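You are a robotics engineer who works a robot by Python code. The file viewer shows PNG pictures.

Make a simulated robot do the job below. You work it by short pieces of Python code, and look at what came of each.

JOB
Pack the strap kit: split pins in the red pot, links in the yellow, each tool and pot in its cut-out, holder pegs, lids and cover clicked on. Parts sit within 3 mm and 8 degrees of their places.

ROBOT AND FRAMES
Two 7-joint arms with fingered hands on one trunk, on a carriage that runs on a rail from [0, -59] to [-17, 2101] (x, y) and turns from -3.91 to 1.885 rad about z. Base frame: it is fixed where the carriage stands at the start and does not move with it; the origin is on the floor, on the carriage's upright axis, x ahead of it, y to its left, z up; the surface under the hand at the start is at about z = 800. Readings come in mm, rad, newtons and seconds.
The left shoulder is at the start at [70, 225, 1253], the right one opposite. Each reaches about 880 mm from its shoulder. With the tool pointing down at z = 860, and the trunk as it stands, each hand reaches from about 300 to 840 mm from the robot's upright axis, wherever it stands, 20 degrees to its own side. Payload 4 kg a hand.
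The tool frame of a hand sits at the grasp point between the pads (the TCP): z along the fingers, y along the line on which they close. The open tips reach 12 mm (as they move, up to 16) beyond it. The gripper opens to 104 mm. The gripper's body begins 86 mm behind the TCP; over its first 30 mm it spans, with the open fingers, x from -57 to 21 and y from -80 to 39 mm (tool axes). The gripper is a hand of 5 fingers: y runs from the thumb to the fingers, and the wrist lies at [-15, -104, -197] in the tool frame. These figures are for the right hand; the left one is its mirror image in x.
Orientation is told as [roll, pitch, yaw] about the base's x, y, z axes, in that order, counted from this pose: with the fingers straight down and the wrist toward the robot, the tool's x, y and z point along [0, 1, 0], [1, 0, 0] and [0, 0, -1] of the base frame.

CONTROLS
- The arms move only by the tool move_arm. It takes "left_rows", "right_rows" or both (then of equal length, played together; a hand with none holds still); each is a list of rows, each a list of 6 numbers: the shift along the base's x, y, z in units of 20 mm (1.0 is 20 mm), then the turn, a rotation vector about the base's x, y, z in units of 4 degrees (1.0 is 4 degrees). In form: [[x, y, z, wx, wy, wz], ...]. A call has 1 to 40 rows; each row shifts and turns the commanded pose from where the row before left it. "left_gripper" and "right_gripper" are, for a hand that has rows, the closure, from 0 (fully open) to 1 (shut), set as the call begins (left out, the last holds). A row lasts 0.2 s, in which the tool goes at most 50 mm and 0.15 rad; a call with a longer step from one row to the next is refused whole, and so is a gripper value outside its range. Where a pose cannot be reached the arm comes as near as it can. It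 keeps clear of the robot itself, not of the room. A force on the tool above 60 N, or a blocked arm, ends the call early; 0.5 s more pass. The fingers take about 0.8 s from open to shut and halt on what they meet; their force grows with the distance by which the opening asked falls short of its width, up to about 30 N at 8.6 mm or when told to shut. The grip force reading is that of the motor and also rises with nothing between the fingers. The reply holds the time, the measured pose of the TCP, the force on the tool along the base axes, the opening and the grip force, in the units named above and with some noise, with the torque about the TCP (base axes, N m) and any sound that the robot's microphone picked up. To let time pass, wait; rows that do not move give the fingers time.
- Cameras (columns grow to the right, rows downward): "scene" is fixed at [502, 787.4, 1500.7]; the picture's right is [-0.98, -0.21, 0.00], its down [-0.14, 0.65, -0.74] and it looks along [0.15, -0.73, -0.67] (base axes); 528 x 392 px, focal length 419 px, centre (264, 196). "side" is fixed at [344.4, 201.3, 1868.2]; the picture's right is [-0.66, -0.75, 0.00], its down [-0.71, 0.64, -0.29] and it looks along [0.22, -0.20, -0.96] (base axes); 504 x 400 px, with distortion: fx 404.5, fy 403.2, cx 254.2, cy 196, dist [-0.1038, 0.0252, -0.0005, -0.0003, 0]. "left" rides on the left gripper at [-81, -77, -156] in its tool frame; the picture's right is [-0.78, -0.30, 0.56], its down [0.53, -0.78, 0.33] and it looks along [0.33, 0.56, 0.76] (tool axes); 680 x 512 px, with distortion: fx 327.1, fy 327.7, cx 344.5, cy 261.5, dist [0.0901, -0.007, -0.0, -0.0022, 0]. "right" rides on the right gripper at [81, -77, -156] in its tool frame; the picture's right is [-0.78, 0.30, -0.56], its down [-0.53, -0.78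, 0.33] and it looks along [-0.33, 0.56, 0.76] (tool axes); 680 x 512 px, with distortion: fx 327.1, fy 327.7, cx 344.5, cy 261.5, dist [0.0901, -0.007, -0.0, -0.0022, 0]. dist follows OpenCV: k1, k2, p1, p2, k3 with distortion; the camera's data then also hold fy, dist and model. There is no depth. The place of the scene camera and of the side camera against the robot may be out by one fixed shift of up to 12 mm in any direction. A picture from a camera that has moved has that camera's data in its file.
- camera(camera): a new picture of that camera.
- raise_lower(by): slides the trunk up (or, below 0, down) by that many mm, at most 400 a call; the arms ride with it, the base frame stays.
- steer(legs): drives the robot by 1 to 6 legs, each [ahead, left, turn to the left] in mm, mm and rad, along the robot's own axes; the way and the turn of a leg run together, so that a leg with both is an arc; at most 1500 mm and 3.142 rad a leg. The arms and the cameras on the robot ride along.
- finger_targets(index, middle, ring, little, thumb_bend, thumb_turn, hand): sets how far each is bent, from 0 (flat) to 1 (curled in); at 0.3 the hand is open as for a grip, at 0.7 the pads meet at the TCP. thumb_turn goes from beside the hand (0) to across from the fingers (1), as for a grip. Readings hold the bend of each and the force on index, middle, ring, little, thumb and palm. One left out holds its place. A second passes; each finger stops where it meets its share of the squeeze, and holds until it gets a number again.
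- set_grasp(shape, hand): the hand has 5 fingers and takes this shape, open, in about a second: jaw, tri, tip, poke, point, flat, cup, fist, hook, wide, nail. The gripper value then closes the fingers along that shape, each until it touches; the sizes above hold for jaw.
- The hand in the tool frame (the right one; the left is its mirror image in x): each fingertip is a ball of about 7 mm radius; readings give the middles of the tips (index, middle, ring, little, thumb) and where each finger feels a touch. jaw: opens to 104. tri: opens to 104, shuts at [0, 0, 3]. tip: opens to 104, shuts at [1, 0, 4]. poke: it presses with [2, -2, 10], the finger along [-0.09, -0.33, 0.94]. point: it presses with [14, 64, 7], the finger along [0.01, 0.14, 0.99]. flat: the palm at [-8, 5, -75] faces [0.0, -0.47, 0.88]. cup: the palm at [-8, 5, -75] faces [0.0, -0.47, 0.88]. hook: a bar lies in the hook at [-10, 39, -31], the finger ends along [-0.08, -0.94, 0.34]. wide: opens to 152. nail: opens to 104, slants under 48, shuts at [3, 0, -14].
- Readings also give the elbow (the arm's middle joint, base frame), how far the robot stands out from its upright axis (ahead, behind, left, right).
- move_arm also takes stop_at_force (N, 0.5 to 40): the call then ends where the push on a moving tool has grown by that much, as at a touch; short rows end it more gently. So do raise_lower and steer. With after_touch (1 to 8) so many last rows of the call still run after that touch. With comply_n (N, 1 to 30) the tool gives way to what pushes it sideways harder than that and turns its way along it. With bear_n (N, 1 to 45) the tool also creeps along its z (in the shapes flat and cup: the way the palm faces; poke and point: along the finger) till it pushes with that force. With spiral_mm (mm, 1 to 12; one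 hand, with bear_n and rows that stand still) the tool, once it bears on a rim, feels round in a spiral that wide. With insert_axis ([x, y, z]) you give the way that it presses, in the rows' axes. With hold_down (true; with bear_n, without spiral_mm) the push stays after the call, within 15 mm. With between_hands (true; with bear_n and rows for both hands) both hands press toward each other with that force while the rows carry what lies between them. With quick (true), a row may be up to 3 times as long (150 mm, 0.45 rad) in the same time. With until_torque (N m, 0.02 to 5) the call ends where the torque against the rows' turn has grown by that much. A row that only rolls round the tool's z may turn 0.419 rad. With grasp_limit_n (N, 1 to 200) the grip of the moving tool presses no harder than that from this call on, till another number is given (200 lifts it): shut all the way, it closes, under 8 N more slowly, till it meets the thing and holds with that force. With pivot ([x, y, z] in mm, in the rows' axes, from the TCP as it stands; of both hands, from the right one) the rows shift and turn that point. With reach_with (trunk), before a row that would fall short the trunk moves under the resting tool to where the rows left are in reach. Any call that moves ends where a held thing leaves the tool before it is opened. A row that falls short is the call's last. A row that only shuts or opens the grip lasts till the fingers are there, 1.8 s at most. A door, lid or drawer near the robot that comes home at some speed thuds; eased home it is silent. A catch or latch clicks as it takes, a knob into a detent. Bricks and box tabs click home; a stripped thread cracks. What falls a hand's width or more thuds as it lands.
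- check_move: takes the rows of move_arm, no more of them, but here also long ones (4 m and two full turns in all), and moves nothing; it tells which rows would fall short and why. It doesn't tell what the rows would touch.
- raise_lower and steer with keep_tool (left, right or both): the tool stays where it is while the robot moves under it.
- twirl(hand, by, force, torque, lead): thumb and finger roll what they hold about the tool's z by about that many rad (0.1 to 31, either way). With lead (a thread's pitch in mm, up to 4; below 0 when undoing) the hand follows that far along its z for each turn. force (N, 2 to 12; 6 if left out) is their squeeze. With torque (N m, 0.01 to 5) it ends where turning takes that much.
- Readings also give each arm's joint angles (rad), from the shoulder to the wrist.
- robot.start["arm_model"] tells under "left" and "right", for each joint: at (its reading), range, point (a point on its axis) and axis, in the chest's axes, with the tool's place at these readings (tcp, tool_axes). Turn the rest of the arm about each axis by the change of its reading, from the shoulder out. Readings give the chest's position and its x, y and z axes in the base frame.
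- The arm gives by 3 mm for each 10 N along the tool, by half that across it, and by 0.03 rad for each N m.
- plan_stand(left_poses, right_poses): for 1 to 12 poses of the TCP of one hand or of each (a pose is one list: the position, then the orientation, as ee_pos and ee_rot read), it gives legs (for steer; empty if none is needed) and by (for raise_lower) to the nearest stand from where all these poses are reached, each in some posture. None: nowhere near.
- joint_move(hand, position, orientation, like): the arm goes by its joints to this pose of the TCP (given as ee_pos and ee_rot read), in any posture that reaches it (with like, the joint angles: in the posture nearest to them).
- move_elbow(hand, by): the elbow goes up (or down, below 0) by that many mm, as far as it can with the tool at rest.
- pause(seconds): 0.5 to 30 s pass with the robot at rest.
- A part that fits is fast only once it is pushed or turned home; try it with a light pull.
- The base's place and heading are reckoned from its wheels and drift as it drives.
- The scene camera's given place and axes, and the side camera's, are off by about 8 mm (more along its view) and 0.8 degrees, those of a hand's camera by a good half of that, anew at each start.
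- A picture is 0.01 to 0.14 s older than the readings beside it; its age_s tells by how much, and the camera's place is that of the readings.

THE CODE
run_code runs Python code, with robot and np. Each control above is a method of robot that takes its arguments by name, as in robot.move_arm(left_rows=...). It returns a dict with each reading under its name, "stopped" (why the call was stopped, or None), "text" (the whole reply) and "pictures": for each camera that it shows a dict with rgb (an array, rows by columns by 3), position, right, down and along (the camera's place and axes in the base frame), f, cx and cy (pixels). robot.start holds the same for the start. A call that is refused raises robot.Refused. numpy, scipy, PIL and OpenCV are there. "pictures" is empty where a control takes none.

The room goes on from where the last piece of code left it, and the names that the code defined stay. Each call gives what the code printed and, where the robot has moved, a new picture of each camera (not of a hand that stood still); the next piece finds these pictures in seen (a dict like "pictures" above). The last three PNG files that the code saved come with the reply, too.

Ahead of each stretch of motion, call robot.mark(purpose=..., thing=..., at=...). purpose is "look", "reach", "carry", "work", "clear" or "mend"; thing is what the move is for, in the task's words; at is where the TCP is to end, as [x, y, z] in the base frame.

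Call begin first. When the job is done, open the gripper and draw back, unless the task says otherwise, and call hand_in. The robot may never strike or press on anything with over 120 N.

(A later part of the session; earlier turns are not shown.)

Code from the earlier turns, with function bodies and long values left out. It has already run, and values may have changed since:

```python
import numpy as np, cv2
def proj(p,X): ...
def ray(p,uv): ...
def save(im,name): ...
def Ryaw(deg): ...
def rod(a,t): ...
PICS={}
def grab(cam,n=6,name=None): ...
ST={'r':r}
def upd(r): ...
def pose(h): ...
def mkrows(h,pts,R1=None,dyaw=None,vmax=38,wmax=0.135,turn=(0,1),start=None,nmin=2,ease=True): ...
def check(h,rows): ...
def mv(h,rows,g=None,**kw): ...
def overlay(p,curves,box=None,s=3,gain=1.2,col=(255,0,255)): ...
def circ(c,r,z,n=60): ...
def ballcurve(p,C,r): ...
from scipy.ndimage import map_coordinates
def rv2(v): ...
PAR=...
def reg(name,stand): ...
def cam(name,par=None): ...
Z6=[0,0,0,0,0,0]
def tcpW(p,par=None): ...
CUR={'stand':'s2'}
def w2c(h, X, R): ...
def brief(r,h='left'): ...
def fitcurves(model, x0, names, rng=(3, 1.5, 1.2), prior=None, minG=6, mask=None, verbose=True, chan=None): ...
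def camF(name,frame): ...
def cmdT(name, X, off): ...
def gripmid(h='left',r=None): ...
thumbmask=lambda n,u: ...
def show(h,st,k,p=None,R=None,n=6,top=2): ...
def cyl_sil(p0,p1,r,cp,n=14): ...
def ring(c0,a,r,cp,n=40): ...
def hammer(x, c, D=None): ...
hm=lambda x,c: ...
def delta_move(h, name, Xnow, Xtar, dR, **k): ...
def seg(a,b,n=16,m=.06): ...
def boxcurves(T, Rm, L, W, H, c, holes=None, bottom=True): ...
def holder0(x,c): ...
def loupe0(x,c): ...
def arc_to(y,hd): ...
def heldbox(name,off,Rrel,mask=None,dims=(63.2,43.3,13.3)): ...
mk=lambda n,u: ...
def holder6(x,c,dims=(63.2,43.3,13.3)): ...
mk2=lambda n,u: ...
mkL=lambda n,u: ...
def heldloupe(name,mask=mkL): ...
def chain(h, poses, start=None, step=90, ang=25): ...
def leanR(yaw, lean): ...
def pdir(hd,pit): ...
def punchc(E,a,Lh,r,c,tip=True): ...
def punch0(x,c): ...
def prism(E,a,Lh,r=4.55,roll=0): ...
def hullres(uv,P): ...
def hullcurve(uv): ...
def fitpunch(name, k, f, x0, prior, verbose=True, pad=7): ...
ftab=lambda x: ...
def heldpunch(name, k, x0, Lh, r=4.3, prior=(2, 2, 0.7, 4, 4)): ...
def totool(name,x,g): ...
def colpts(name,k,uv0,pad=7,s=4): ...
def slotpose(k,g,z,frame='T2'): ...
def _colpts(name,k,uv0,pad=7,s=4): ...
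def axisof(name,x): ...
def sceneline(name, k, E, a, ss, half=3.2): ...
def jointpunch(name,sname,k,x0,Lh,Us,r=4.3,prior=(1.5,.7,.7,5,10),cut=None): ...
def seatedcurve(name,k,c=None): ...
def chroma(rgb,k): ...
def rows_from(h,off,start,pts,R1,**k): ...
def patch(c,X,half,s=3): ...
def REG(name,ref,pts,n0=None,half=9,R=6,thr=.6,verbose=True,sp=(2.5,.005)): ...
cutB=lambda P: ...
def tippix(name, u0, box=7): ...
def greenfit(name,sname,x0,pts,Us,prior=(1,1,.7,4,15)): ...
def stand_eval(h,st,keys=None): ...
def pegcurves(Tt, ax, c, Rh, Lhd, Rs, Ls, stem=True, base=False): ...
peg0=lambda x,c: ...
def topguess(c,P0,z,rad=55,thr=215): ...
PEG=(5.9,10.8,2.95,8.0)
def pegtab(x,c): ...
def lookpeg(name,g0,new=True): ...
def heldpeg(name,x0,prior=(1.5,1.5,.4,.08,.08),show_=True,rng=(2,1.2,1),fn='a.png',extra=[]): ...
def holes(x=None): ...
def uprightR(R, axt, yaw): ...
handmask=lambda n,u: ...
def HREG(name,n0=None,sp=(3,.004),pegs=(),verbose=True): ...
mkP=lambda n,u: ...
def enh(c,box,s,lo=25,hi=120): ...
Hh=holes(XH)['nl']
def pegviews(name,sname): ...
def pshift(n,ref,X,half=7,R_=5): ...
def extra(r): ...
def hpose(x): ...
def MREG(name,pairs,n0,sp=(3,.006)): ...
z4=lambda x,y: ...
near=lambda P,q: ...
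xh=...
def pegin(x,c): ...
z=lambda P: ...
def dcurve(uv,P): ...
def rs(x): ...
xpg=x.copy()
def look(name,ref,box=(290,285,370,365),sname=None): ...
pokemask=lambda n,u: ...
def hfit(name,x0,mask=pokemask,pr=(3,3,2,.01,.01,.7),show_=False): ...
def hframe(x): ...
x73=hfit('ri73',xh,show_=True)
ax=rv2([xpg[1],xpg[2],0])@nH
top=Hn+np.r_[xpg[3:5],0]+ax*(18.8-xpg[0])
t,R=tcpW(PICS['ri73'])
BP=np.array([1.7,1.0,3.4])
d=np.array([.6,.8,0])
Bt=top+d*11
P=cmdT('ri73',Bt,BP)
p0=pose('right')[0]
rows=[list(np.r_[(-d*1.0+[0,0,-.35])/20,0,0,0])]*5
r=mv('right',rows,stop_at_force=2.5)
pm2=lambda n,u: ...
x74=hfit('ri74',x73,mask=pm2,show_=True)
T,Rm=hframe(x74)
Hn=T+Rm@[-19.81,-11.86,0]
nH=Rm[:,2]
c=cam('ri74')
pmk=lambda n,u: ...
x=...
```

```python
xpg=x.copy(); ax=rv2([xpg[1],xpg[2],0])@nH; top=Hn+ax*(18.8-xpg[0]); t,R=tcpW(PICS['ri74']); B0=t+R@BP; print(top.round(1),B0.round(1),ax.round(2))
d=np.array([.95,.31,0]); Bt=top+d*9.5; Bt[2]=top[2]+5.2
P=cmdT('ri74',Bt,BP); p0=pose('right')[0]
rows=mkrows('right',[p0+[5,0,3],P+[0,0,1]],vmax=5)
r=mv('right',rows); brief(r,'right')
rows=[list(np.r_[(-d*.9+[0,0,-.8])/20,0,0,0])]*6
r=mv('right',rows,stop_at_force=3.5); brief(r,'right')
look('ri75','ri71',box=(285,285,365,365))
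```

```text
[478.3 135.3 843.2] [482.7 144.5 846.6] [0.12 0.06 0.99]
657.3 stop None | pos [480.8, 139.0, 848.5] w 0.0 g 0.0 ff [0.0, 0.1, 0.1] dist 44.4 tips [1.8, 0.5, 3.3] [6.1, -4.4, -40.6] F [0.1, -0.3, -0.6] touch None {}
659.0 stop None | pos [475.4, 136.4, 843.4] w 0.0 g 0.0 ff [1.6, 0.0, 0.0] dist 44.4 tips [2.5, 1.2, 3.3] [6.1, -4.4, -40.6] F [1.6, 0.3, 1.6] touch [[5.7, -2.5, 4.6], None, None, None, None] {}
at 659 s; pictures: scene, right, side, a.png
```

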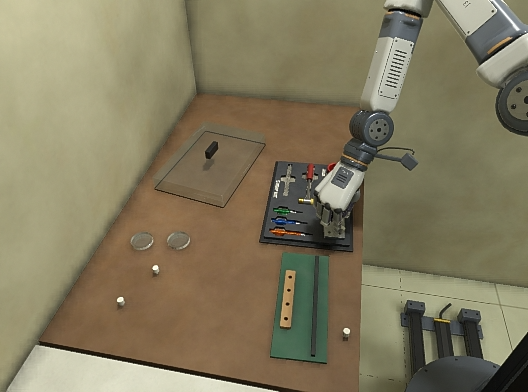

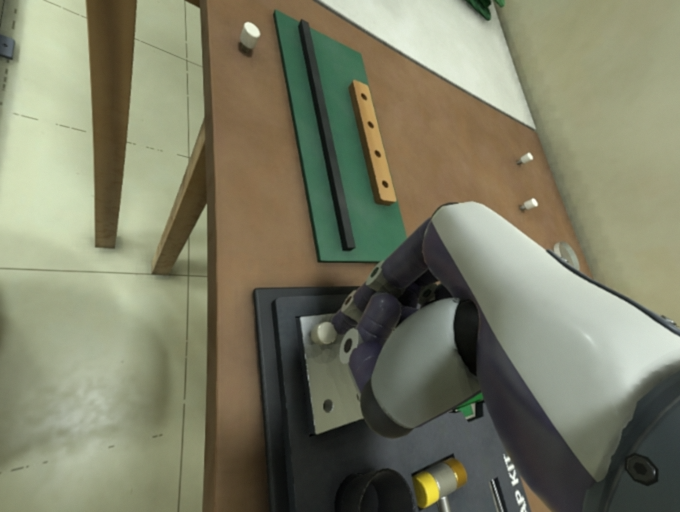

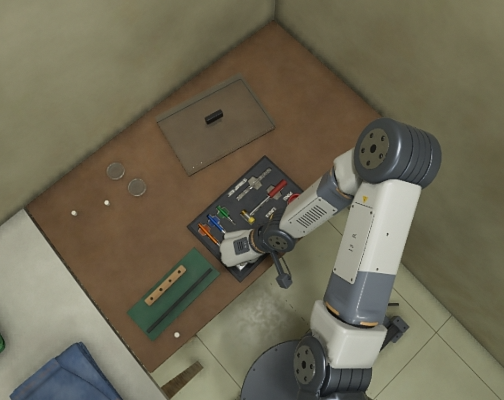

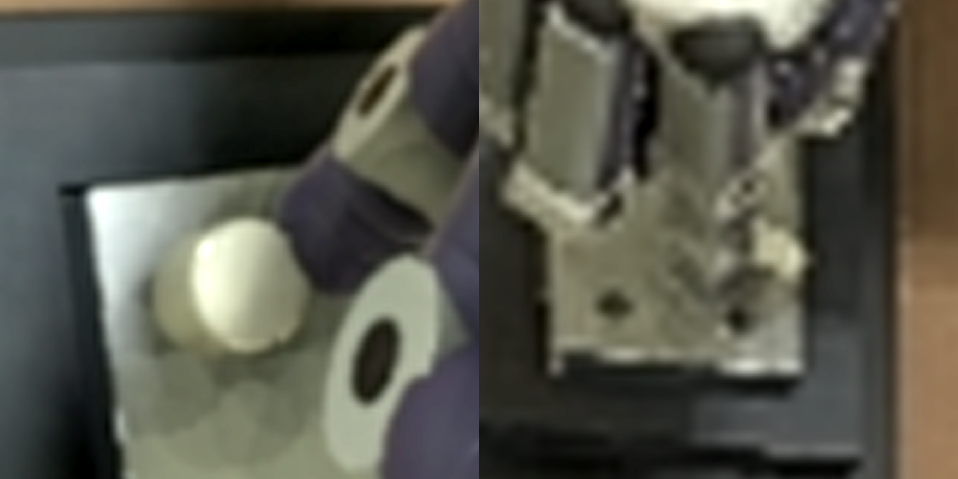

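```python
pm3=lambda n,u: not((u[0]>330 and u[1]<336) or (u[0]>337 and u[1]<372) or (u[0]>349 and u[1]<395) or u[0]>357) and not(308<u[0]<340 and 318<u[1]<348)
x75=hfit('ri75',x74,mask=pm3,show_=True,pr=(3,3,2,.03,.03,1.5)); T,Rm=hframe(x75); Hn=T+Rm@[-19.81,-11.86,0]; nH=Rm[:,2]; c=cam('ri75')
pmk=lambda n,u: not(u[0]>331.5 and u[1]<333)
for x0 in ([1,0,-.25,0,0],[2,0,-.35,0,0],[0,.1,-.2,0,0]):
    x=fitcurves(pegin,x0,['ri75'],prior=[3,.15,.15,.3,.3],rng=(2.5,1.5,1),minG=4,mask=pmk); print('depth',x[0].round(1),'lean deg',np.degrees(x[1:3]).round(1))
cs=camF('sc_ri75','T2'); u=proj(cs,Hn+[0,0,8]).ravel(); bx=(u[0]-15,u[1]-15,u[0]+15,u[1]+15); sh=np.array([2.2,1.6,-2])
save(np.vstack([np.hstack([enh(c,(300,310,345,355),10.6,15,190)[:476,:476],overlay(c,[m_[0] for m_ in pegin(x,c)]+[circ(Hn,3.2,Hn[2])],box=(300,310,345,355),s=10.6,gain=1.4)[:476,:476]]),np.hstack([overlay(cs,[],box=bx,s=16,gain=1.4)[:476,:476],overlay(cs,[m_[0]+sh for m_ in pegin(x,cs)]+[m[0]+sh for m in holder6(x75,cs)],box=bx,s=16,gain=1.4)[:476,:476]])]),'a.png')
```

```text
fit [487.72, 114.04, 827.26, -0.0, -0.02, -87.28] n 56 med 0.17
fit [2.45, 0.09, -0.14, 0.15, 0.1] n 65 med 0.26
depth 2.5 lean deg [ 5.3 -8.1]
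fit [9.39, -0.03, -0.43, 1.03, 1.63] n 67 med 0.23
depth 9.4 lean deg [ -1.7 -24.8]
fit [2.38, 0.09, -0.14, 0.16, 0.08] n 64 med 0.24
depth 2.4 lean deg [ 5.2 -8.3]
at 659 s; pictures: b.png, a.png
```

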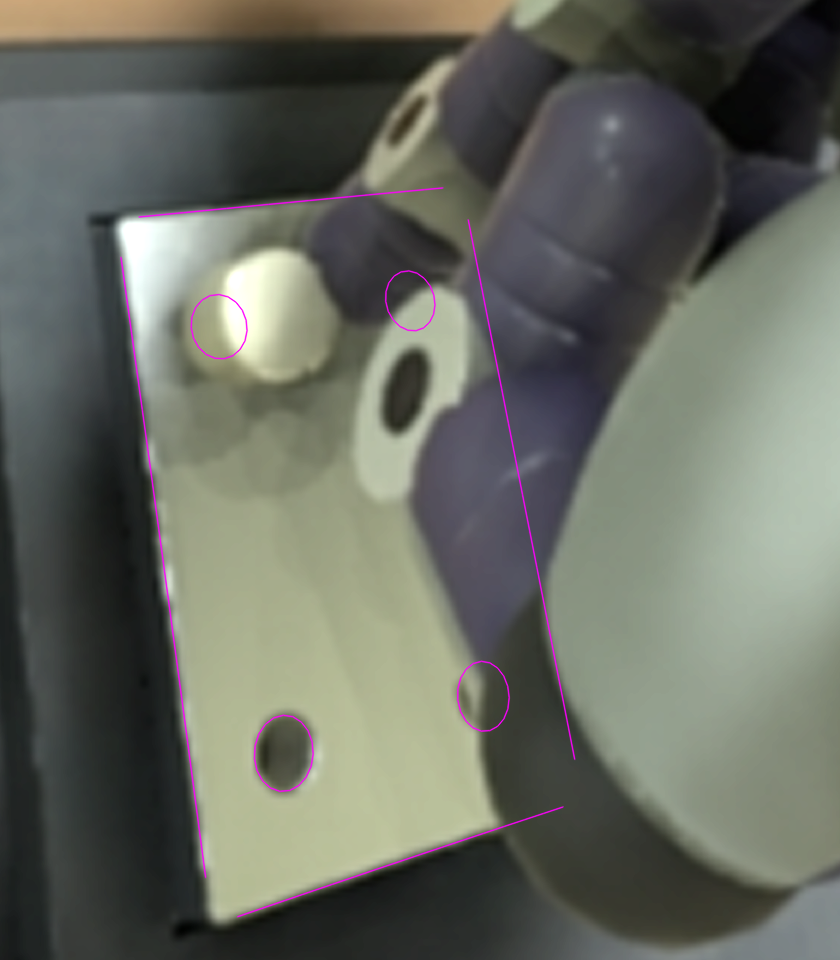

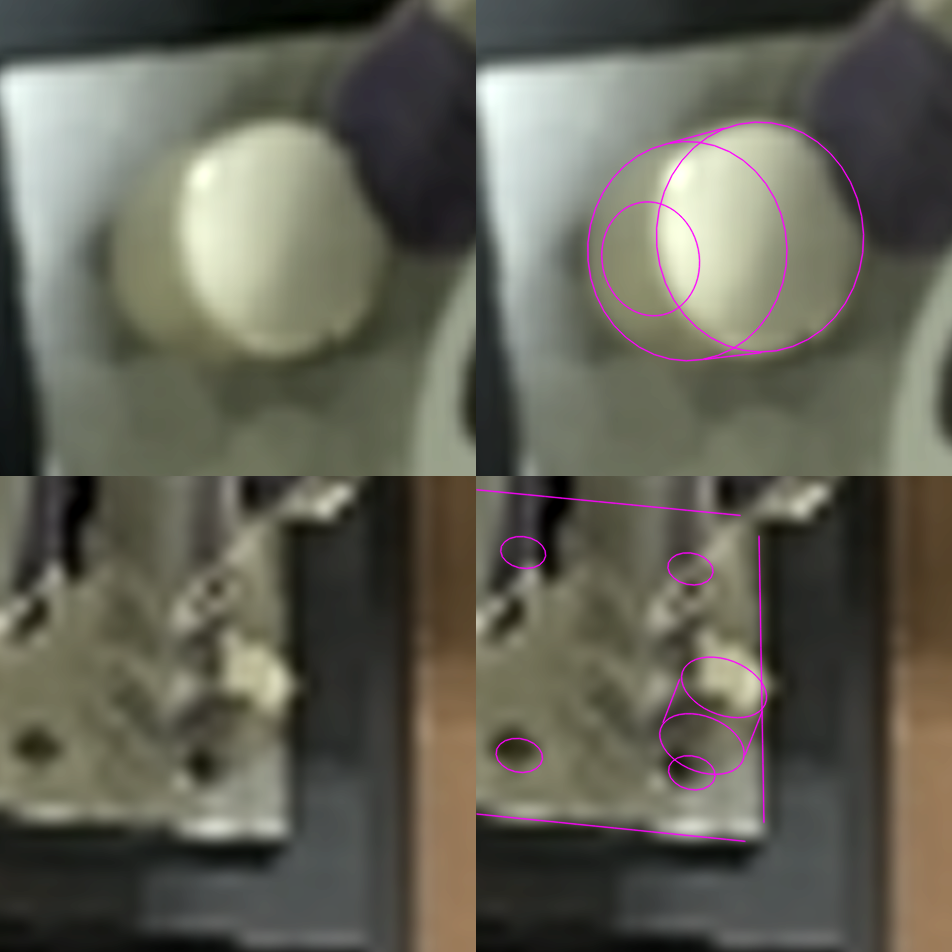

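```python
xpg=x.copy(); ax=rv2([xpg[1],xpg[2],0])@nH; top=Hn+ax*(18.8-xpg[0]); t,R=tcpW(PICS['ri75']); CP=np.array([2.3,3.0,11.4]); print(top.round(1),Hn.round(1),(t+R@CP).round(1))
P=cmdT('ri75',top,CP); p0=pose('right')[0]; print(P,p0)
rows=mkrows('right',[p0+[1.5,.5,P[2]-p0[2]+4.5],P+[0,0,4.5]],vmax=6)
r=mv('right',rows)
r=mv('right',[[0,0,-1.5/20,0,0,0]]*5,stop_at_force=1.5); brief(r,'right'); print('below expected',P[2]-pose('right')[0][2])
def look2(name,x0,xp0,pmk=None):
    look(name,'ri71',box=(285,285,365,365))
    xh_=hfit(name,x0,mask=pm4,pr=(3,3,2,.02,.02,1.5)); T,Rm=hframe(xh_); global Hn,nH; Hn=T+Rm@[-19.81,-11.86,0]; nH=Rm[:,2]; c=cam(name)
    x=fitcurves(pegin,xp0,[name],prior=[1.5,.15,.15,.1,.1],rng=(2.5,1.5,1),minG=4,mask=lambda n,u:u[0]<330.5 or u[1]>336 and u[0]<337); print('depth',x[0].round(1),'lean deg',np.degrees(x[1:3]).round(1))
    t,R=tcpW(PICS[name]); print('contact rel. hole',(t+R@CP-Hn).round(1))
    save(np.hstack([enh(c,(305,305,350,350),10.6,15,170)[:476,:476],overlay(c,[m_[0] for m_ in pegin(x,c)]+[circ(Hn,3.2,Hn[2])],box=(305,305,350,350),s=10.6,gain=1.6)[:476,:476]]),'b.png')
    return xh_,x
pm4=lambda n,u: not((u[0]>330 and u[1]<336) or (u[0]>337 and u[1]<372) or (u[0]>349 and u[1]<395) or u[0]>357) and not(313<u[0]<345 and 313<u[1]<345)
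x76,xp76=look2('ri76',x75,xpg)
```

```text
[472.2 131.8 843. ] [474.9 133.3 826.9] [482.  137.5 838.2]
[465.80560447 130.44924446 848.19222837] [475.4 136.4 843.4]
661.4 stop stopped in row 3 (right hand): the force on the tool changed by as much as was asked; the commanded pose now lies on the row's line, as far along as the tool got | pos [465.4, 132.4, 851.2] w 0.0 g 0.1 ff [0.5, 0.0, 0.0] dist 44.0 tips [3.4, 1.2, 3.0] [6.1, -4.4, -40.6] F [0.3, 1.0, 0.7] touch [[4.8, 4.3, 11.2], None, None, None, None] {}
below expected -3.007771629252261
fit [487.02, 115.29, 827.46, -0.0, -0.03, -87.22] n 52 med 0.1
fit [2.82, 0.1, -0.03, 0.17, 0.06] n 46 med 0.23
depth 2.8 lean deg [ 5.9 -2. ]
contact rel. hole [-1.9 -0.5 18.4]
at 661 s; pictures: scene, right, side, a.png, b.png
```

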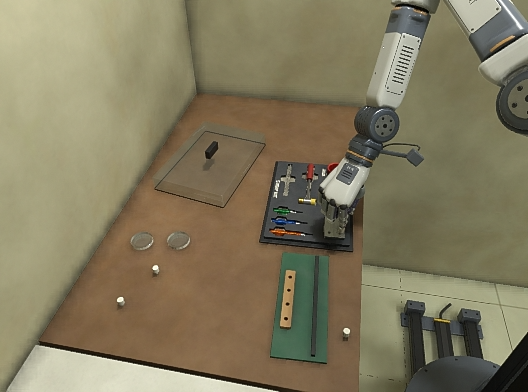

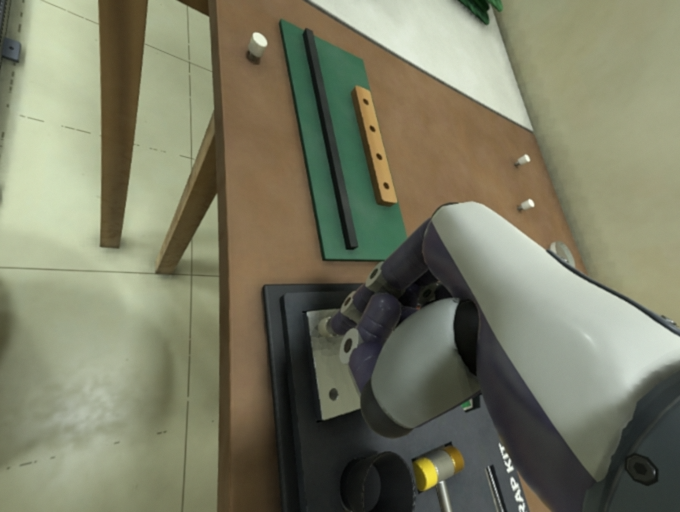

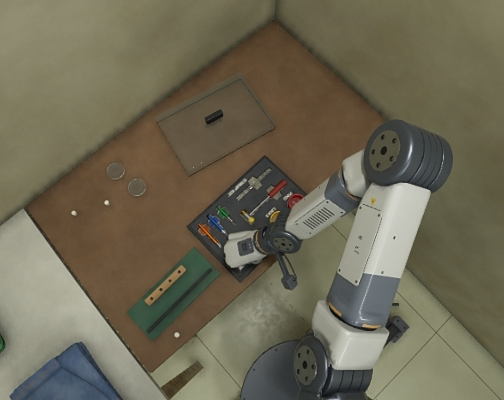

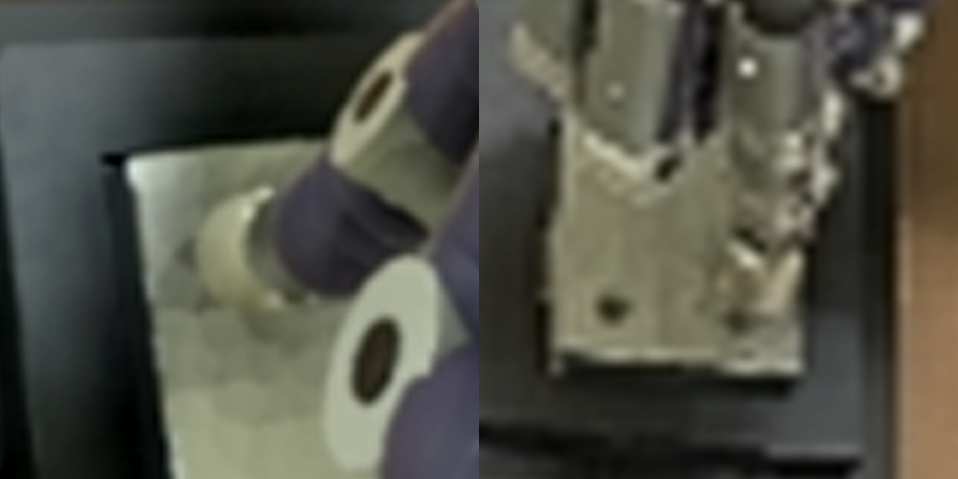

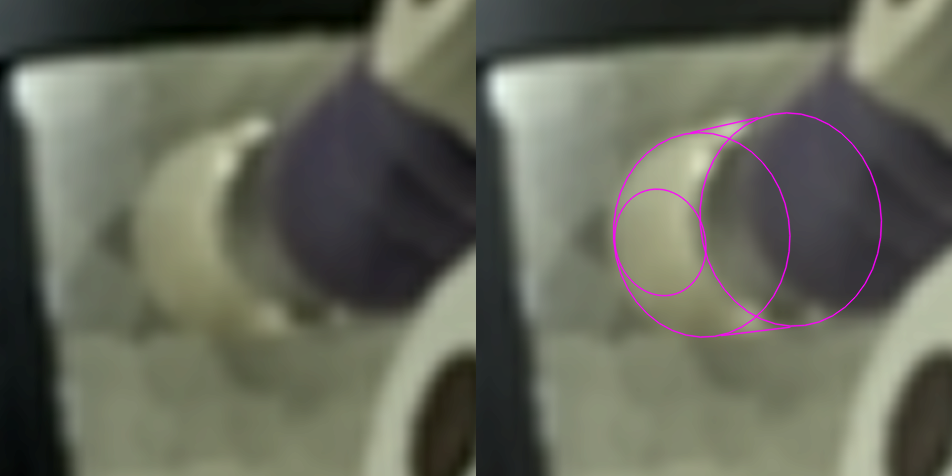

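```python
robot.mark(purpose='work',thing='holder peg',at=[466.5,134,843])
z0=pose('right')[0][2]
r=mv('right',[Z6]+[[.45/20,.55/20,0,0,0,0]]*3+[Z6],bear_n=3.5,insert_axis=[0,0,-1]); brief(r,'right'); print('went',z0-pose('right')[0][2])
x77,xp77=look2('ri77',x76,xp76)
```

```text
662.8 stop None | pos [467.1, 133.3, 851.1] w 0.0 g 0.0 ff [1.3, 0.1, 0.0] dist 43.6 tips [2.2, -0.2, 2.6] [6.1, -4.4, -40.6] F [0.2, 0.0, 0.9] touch [[5.5, 4.3, 11.3], None, None, None, None] {}
went 0.10000000000002274
fit [487.53, 115.19, 827.07, -0.0, -0.02, -87.29] n 52 med 0.1
fit [3.13, 0.05, 0.02, 0.17, -0.0] n 45 med 0.15
depth 3.1 lean deg [2.9 1.1]
contact rel. hole [-0.9  0.7 17.8]
at 663 s; pictures: scene, side, a.png, b.png
```

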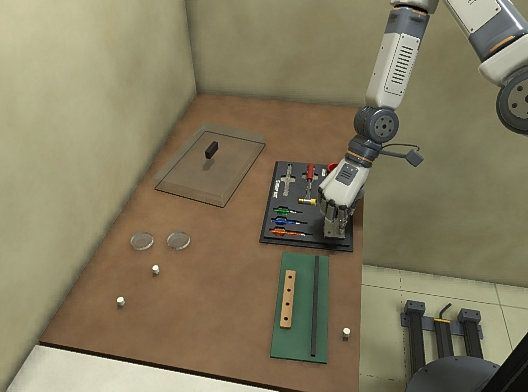

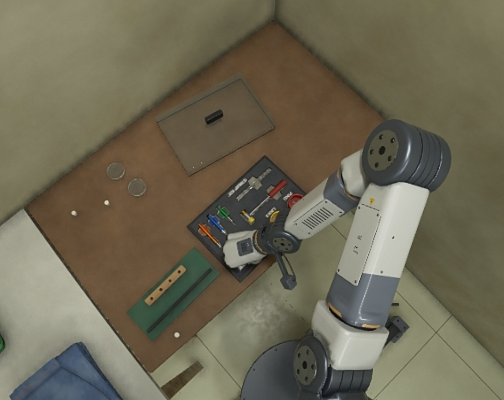

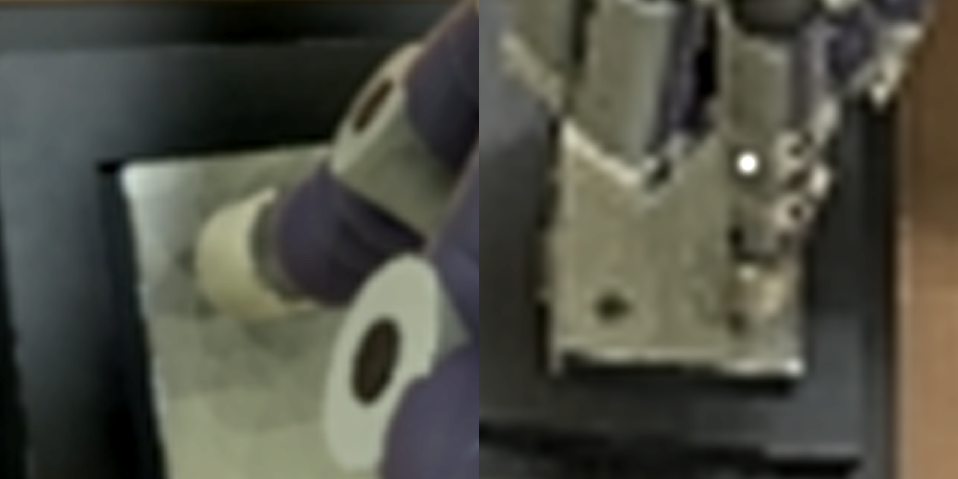

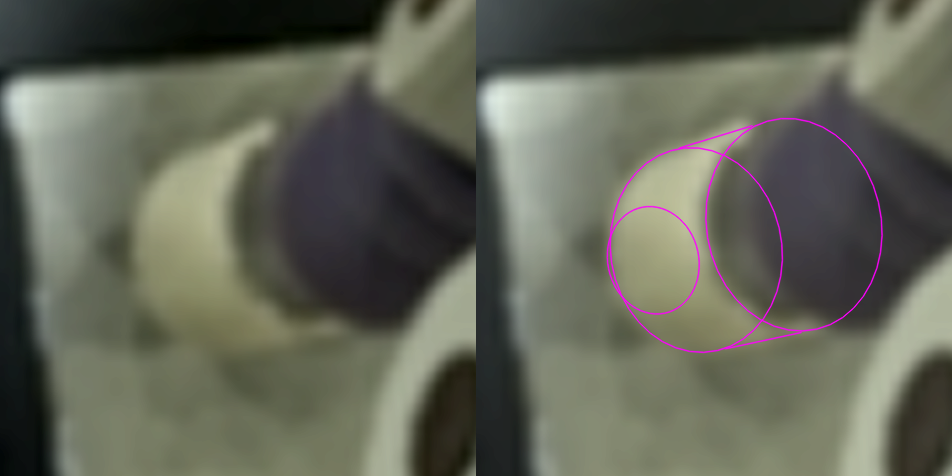

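```python
z0=pose('right')[0][2]
r=mv('right',[[.1/20,.4/20,0,0,0,0]]*3+[Z6]*4,bear_n=12,insert_axis=[0,0,-1]); brief(r,'right'); print('went',z0-pose('right')[0][2],extra(r))
x78,xp78=look2('ri78',x77,xp77)
```

```text
664.8 stop None | pos [466.8, 135.4, 848.3] w 0.0 g 0.0 ff [11.0, 0.0, 0.1] dist 43.6 tips [2.2, -0.2, 2.6] [6.1, -4.4, -40.6] F [0.01, 1.3, 10.62] touch [[3.0, 3.8, 11.4], None, None, None, None] {}
went 2.800000000000068 []
fit [487.18, 114.66, 827.51, 0.0, -0.03, -87.19] n 46 med 0.12
fit [3.88, -0.16, 0.0, 0.15, 0.02] n 39 med 0.19
depth 3.9 lean deg [-8.9  0.3]
contact rel. hole [-0.7  3.6 15.2]
at 665 s; pictures: scene, side, a.png, b.png
```

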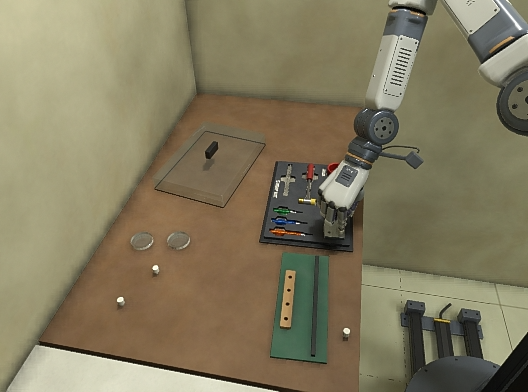

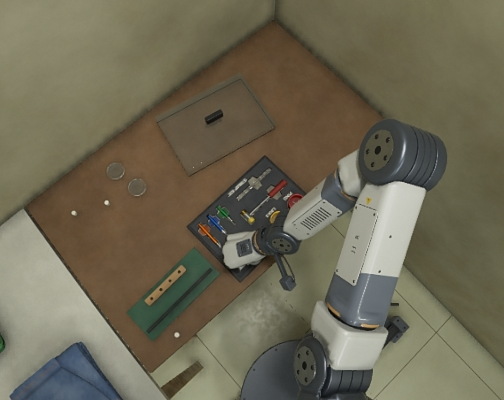

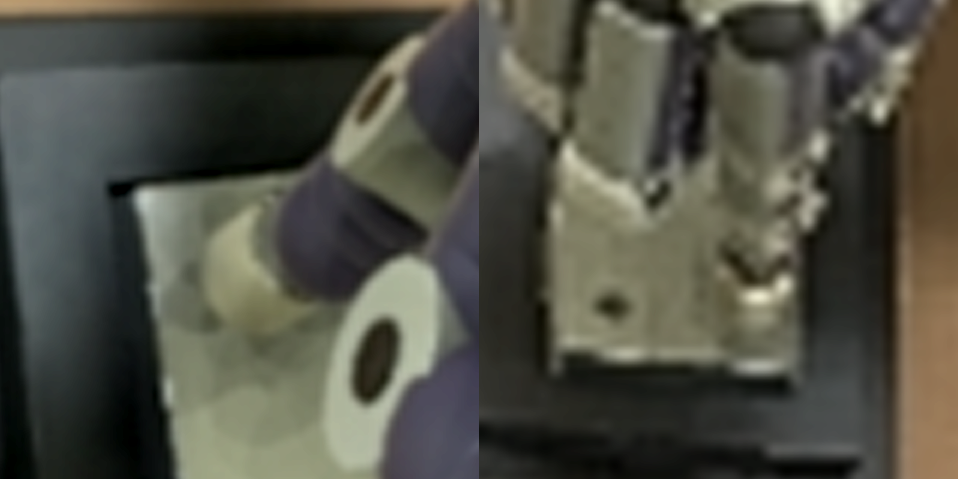

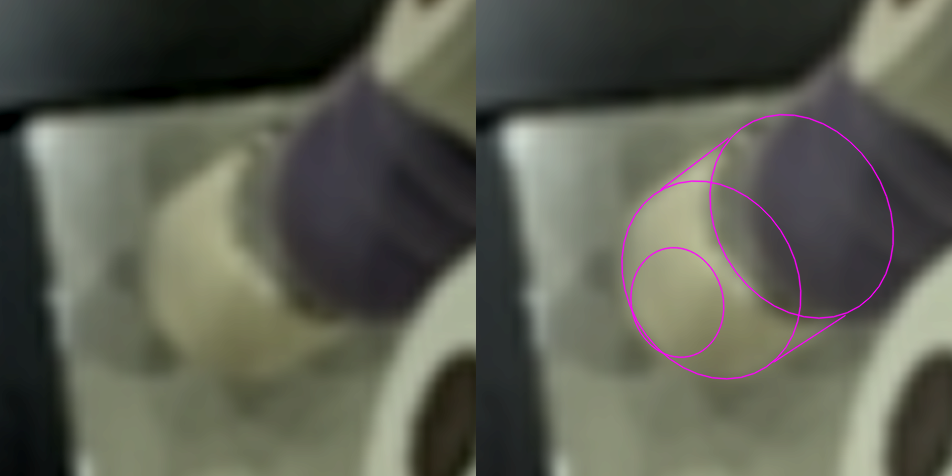

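```python
z0=pose('right')[0][2]
r=mv('right',[[.05/20,-.45/20,0,0,0,0]]*5+[Z6]*3,bear_n=14,insert_axis=[0,0,-1]); brief(r,'right'); print('went',z0-pose('right')[0][2],extra(r))
x79,xp79=look2('ri79',x78,np.r_[xp78[0]+2,0,0,0,0])
```

```text
666.9 stop None | pos [466.8, 134.6, 844.5] w 0.0 g 0.1 ff [12.3, 0.0, 0.1] dist 44.4 tips [2.0, 0.9, 3.3] [6.1, -4.4, -40.6] F [0.21, 1.99, 10.06] touch [[4.9, 4.5, 11.2], None, None, None, None] {'heard': 'snap'}
went 3.7999999999999545 ['heard: snap']
fit [487.83, 114.45, 827.3, -0.0, -0.03, -87.05] n 49 med 0.14
fit [7.57, -0.07, 0.06, -0.02, 0.04] n 42 med 0.3
depth 7.6 lean deg [-4.1  3.3]
contact rel. hole [ 0.   2.6 11.6]
at 667 s; pictures: scene, right, side, a.png, b.png
```

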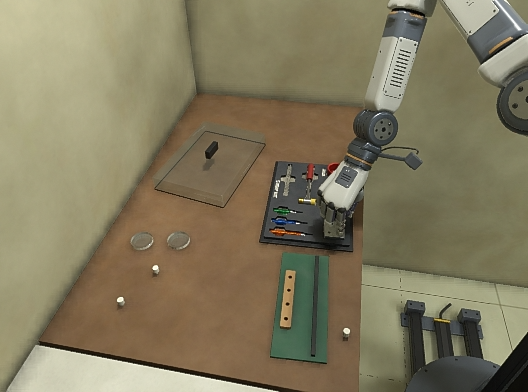

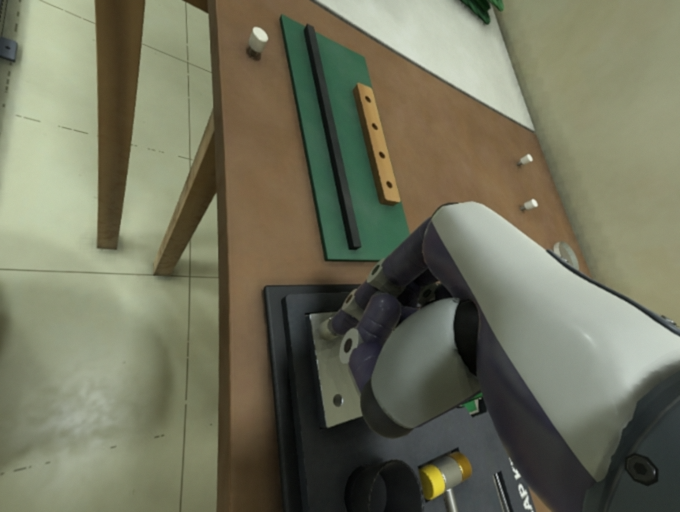

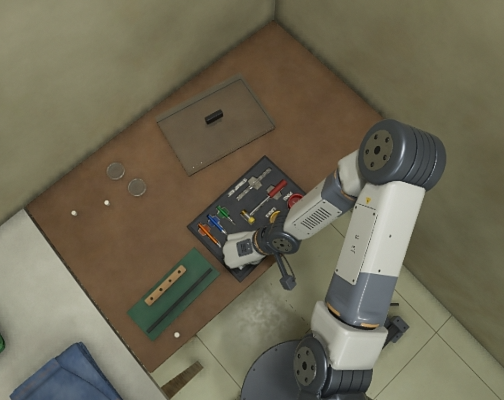

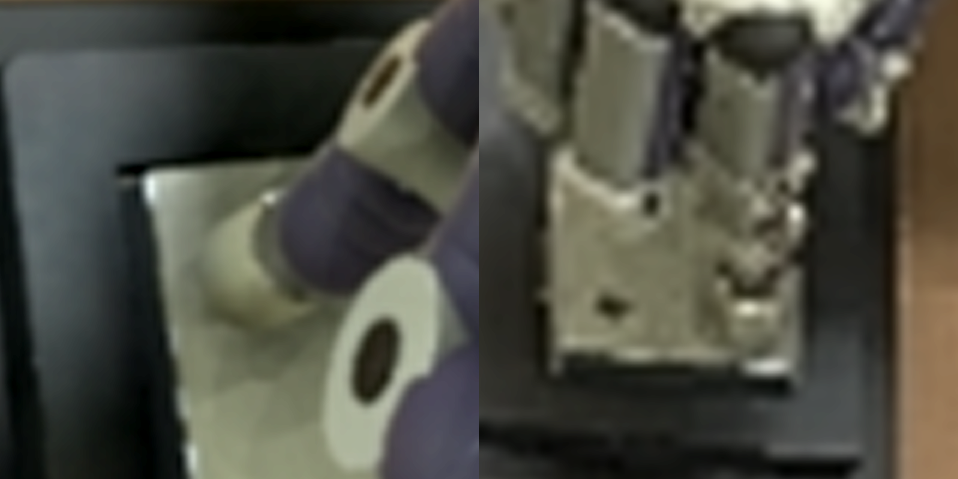

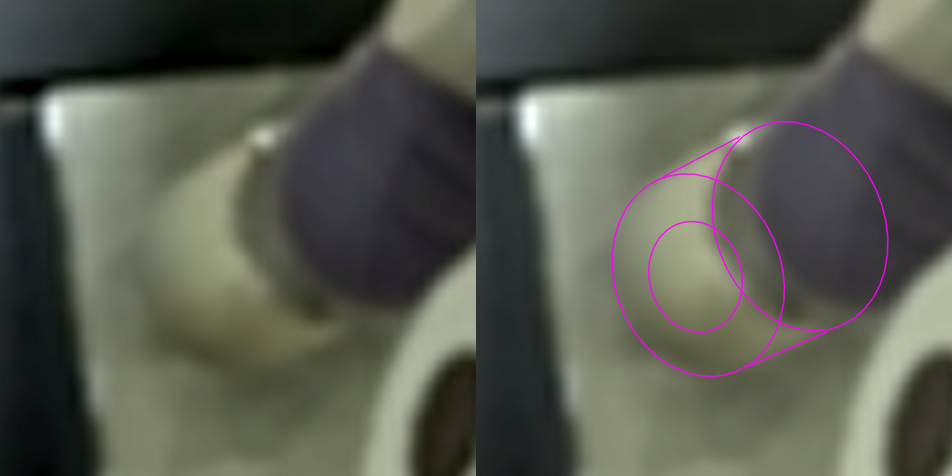

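```python
XH=np.r_[x79[:2]+[1.5,0],826.0,0,0,x79[5]]
CUR['stand']='s2'
R1=Ryaw(80); Gp=np.r_[441.5,375,802.5+16.3]; Pc,Rcmd=w2c('right',Gp-R1@np.array([1,0,3.6]),R1)
robot.mark(purpose='reach',thing='holder peg',at=[float(v) for v in Pc])
p0=pose('right')[0]
rows=mkrows('right',[p0+[0,0,24],np.r_[Pc[0]+2,Pc[1]-20,868],Pc+[0,0,32]],Rcmd,turn=(.1,.9)); t_=check('right',rows); print(len(rows),t_[:30])
r=mv('right',rows); brief(r,'right')
r=upd(robot.set_grasp(shape='tip',hand='right')); brief(r,'right'); print(r['right_fingertips'])
xp=lookpeg('ri80',Gp)
```

```text
9 every row is in reach
right fi
669.4 stop None | pos [442.2, 371.0, 847.2] w 0.0 g 0.0 ff [0.0, 0.0, 0.1] dist 43.1 tips [3.0, -1.4, 2.3] [6.1, -4.4, -40.6] F [-0.2, 0.3, -0.5] touch None {}
670.3 stop None | pos [442.2, 371.0, 847.2] w 93.4 g 0.1 ff [0.0, 0.0, 0.0] dist 110.4 tips [-0.2, 54.6, 4.6] [0.1, -55.8, 2.8] F [0.6, -0.8, 0.3] touch None {}
[[-0.2, 54.6, 4.6], [-8.7, -3.9, -47.1], [-24.9, -7.2, -55.0], [-36.9, -8.1, -61.4], [0.1, -55.8, 2.8]]
fit [440.18, 373.51, 18.8, 5.95] n 74 med 0.1
in tool [ 3.1  0.3 30.9] guess [440.5 373.5 821.3]
at 670 s; pictures: scene, right, side, a.png
```

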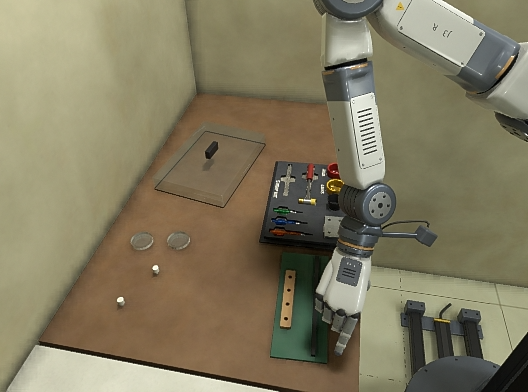

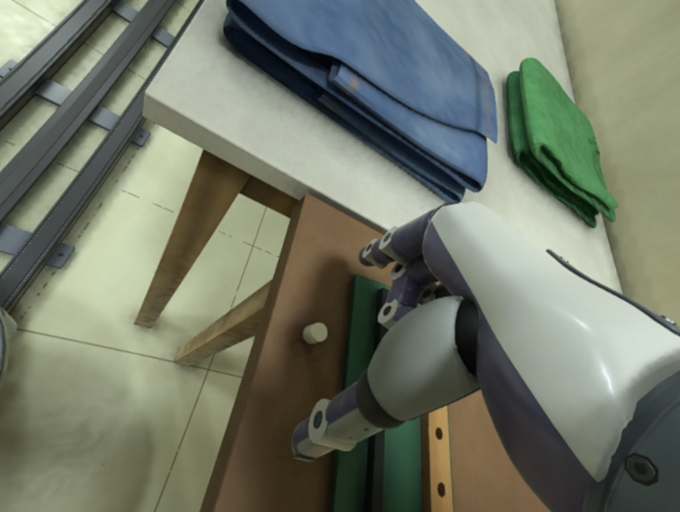

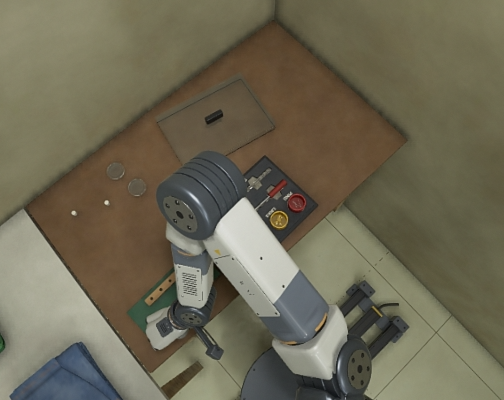

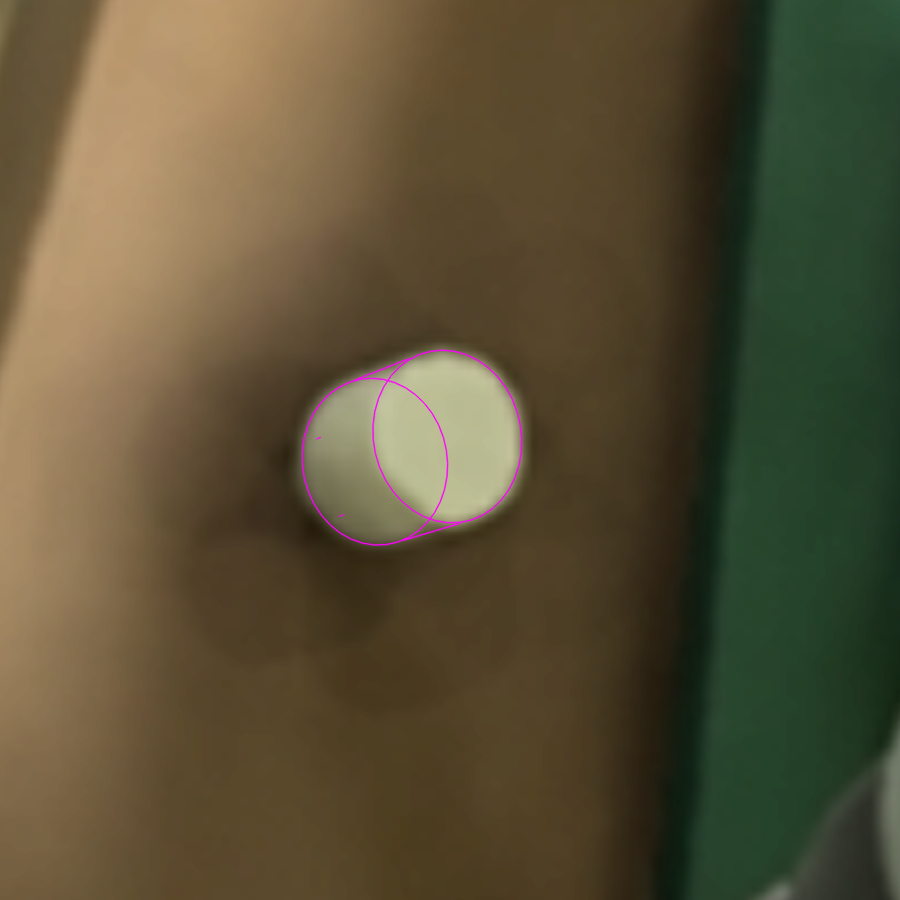

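```python
print(ST['r']['right_joint angles'],ST['r']['right_elbow'])
offT=np.array([0.5,-0.3,3.6])
P=cmdT('ri80',np.r_[xp[:2],802.5+15.3],offT); p0=pose('right')[0]; dv=P-p0; print(dv)
w=np.array([.08,.14,.2,.24,.2,.14]); wl=np.array([.4,.4,.2,0,0,0])
rows=[[dv[0]*l/20,dv[1]*l/20,dv[2]*k/20,0,0,0] for k,l in zip(w,wl)]
r=mv('right',rows,1-24/104,grasp_limit_n=6); brief(r,'right')
xp=lookpeg('ri81',xp)
def balls(name,x0=None,show_=True):
    # fingertip ball centres from the picture's outline, at the read depth
    r=PICS[name]['r']; f=np.array(r['right_fingertips']); return f[0],f[4]
print(gripmid('right'))
```

```text
[-0.876, 2.431, -0.007, 2.344, 2.735, 0.459, -0.864] [507.9, 147.6, 1334.9]
[ -2.55965198   0.95630346 -27.97900335]
672.1 stop None | pos [440.6, 371.2, 819.6] w 25.7 g 0.0 ff [0.0, 0.0, 0.1] dist 35.3 tips [-0.3, 16.1, 2.5] [0.2, -19.2, 2.1] F [0.6, 0.0, 1.0] touch None {}
fit [439.53, 372.7, 18.8, 6.02] n 72 med 0.14
in tool [ 1.5 -0.2  3.3] guess [439.7 373.  821.3]
[-0.05 -1.55  2.3 ]
at 672 s; pictures: scene, right, side, a.png
```

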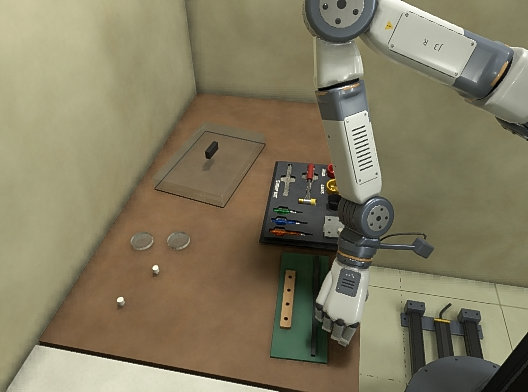

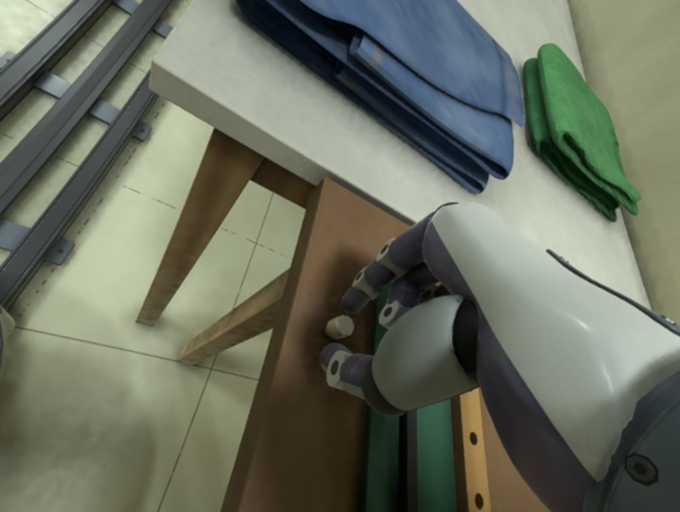

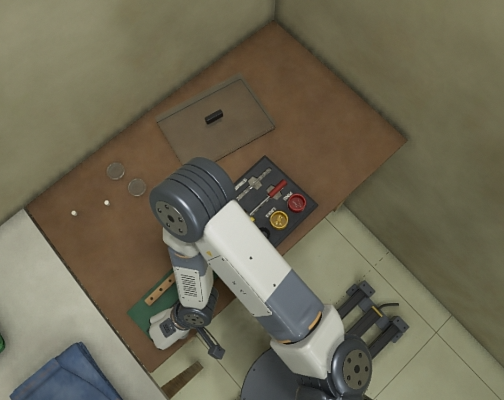

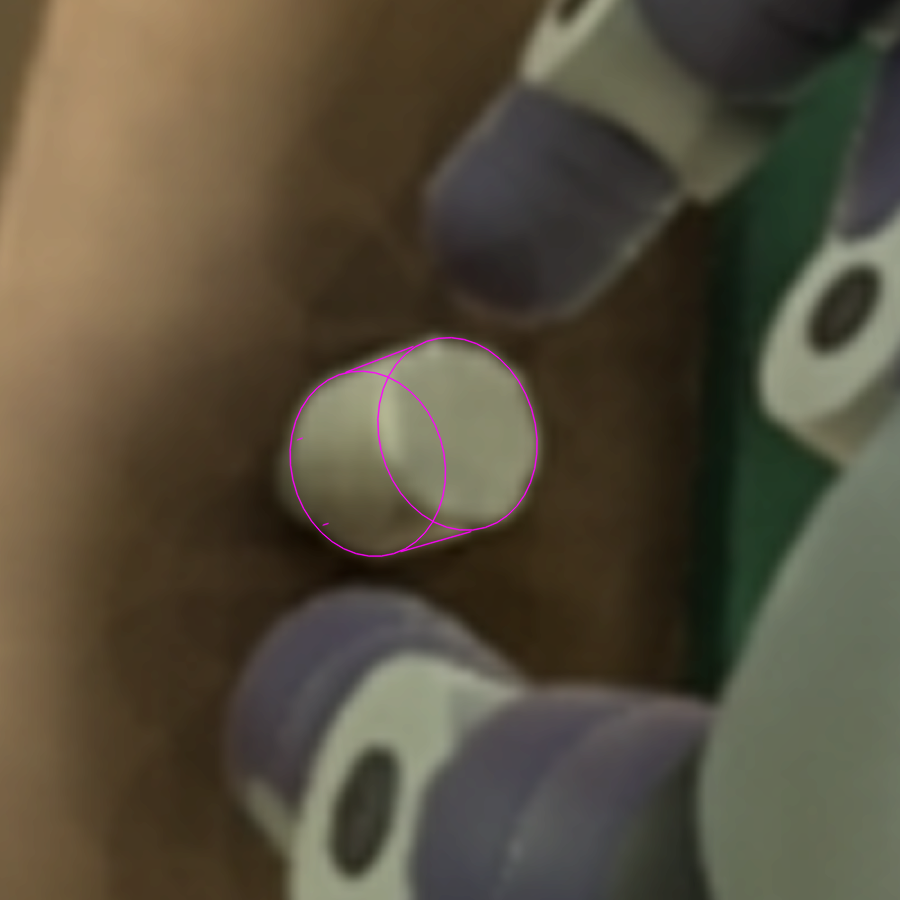

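```python
c=cam('ri81'); t,R=tcpW(PICS['ri81']); u=proj(c,np.r_[xp[:2],815.]).ravel(); o=np.array([u[0]-45,u[1]-50])
def intoolR(name,uv,z):
    c=cam(name); t,R=tcpW(PICS[name]); d=R.T@np.ravel(ray(c,uv)); p=R.T@(c['position']-t); return p+d*(z-p[2])/d[2]
print(intoolR('ri81',o+np.array([520,227])/9,3.2).round(1),intoolR('ri81',o+np.array([337,702])/9,2.8).round(1))
f=np.array(ST['r']['right_fingertips'])
save(overlay(c,[ballcurve(c,t+R@f[0],6.5),ballcurve(c,t+R@f[4],7)],box=(u[0]-45,u[1]-50,u[0]+55,u[1]+50),s=9,gain=1.6),'a.png')
```

```text
[ 0.6 16.3  3.2] [  2.2 -18.2   2.8]
at 672 s; pictures: a.png
```

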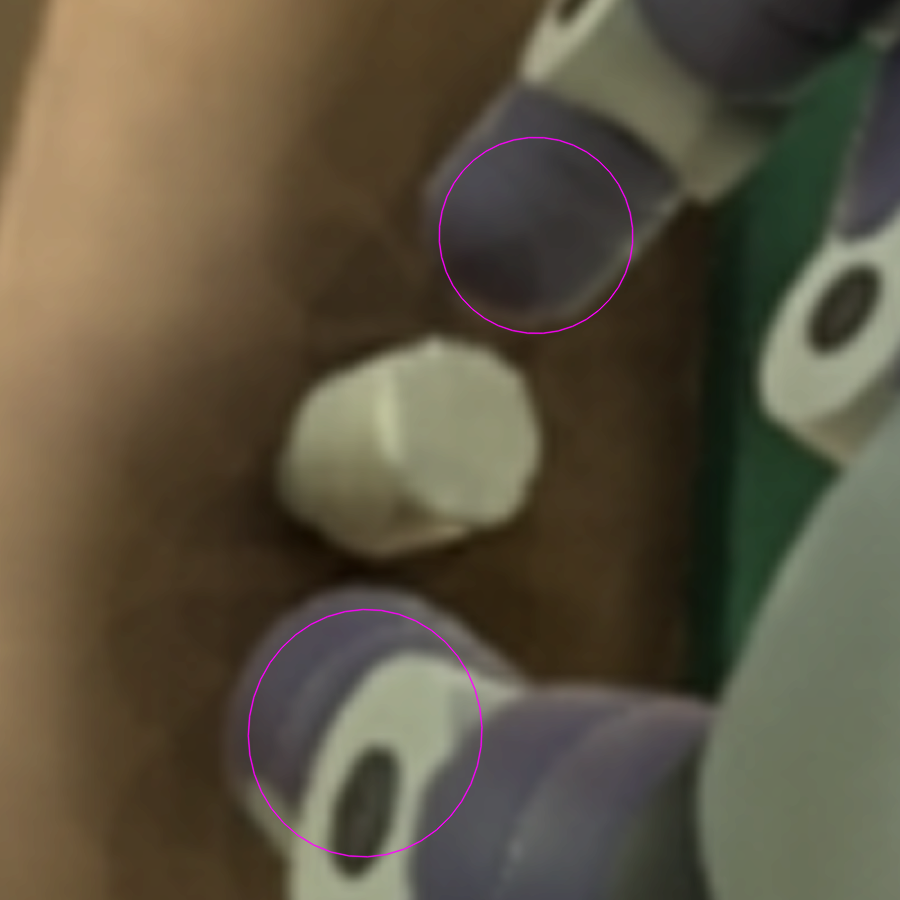

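```python
import inspect
c=cam('ri81'); save(overlay(c,[],s=2,gain=1.4),'a.png')
grab('scene',12,'sc37'); reg('sc37','s2'); save(overlay(cam('sc37'),[],s=2.5,gain=1.2),'b.png')
grab('side',12,'si22'); reg('si22','s2'); save(overlay(cam('si22'),[],s=2.5,gain=1.2),'c.png')
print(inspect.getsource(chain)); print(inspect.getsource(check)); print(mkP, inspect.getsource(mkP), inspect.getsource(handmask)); print(PEG, Hh)
print(PAR['n_ri58'], XH)
```

```text
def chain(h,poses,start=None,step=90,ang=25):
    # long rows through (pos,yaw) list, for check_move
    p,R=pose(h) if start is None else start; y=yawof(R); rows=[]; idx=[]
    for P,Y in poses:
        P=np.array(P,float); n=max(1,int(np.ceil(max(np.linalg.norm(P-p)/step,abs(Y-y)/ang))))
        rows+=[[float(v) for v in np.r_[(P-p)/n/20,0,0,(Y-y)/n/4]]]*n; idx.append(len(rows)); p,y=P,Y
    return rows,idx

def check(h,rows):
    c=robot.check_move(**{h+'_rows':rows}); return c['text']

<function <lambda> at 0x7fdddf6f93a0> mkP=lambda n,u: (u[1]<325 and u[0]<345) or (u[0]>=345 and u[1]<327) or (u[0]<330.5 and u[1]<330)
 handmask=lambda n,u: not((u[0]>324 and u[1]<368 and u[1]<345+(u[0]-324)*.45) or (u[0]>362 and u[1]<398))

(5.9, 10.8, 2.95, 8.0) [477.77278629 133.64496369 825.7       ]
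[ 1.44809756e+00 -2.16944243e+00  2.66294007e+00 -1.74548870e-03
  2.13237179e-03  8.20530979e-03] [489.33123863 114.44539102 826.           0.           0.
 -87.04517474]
at 672 s; pictures: a.png, b.png, c.png
```

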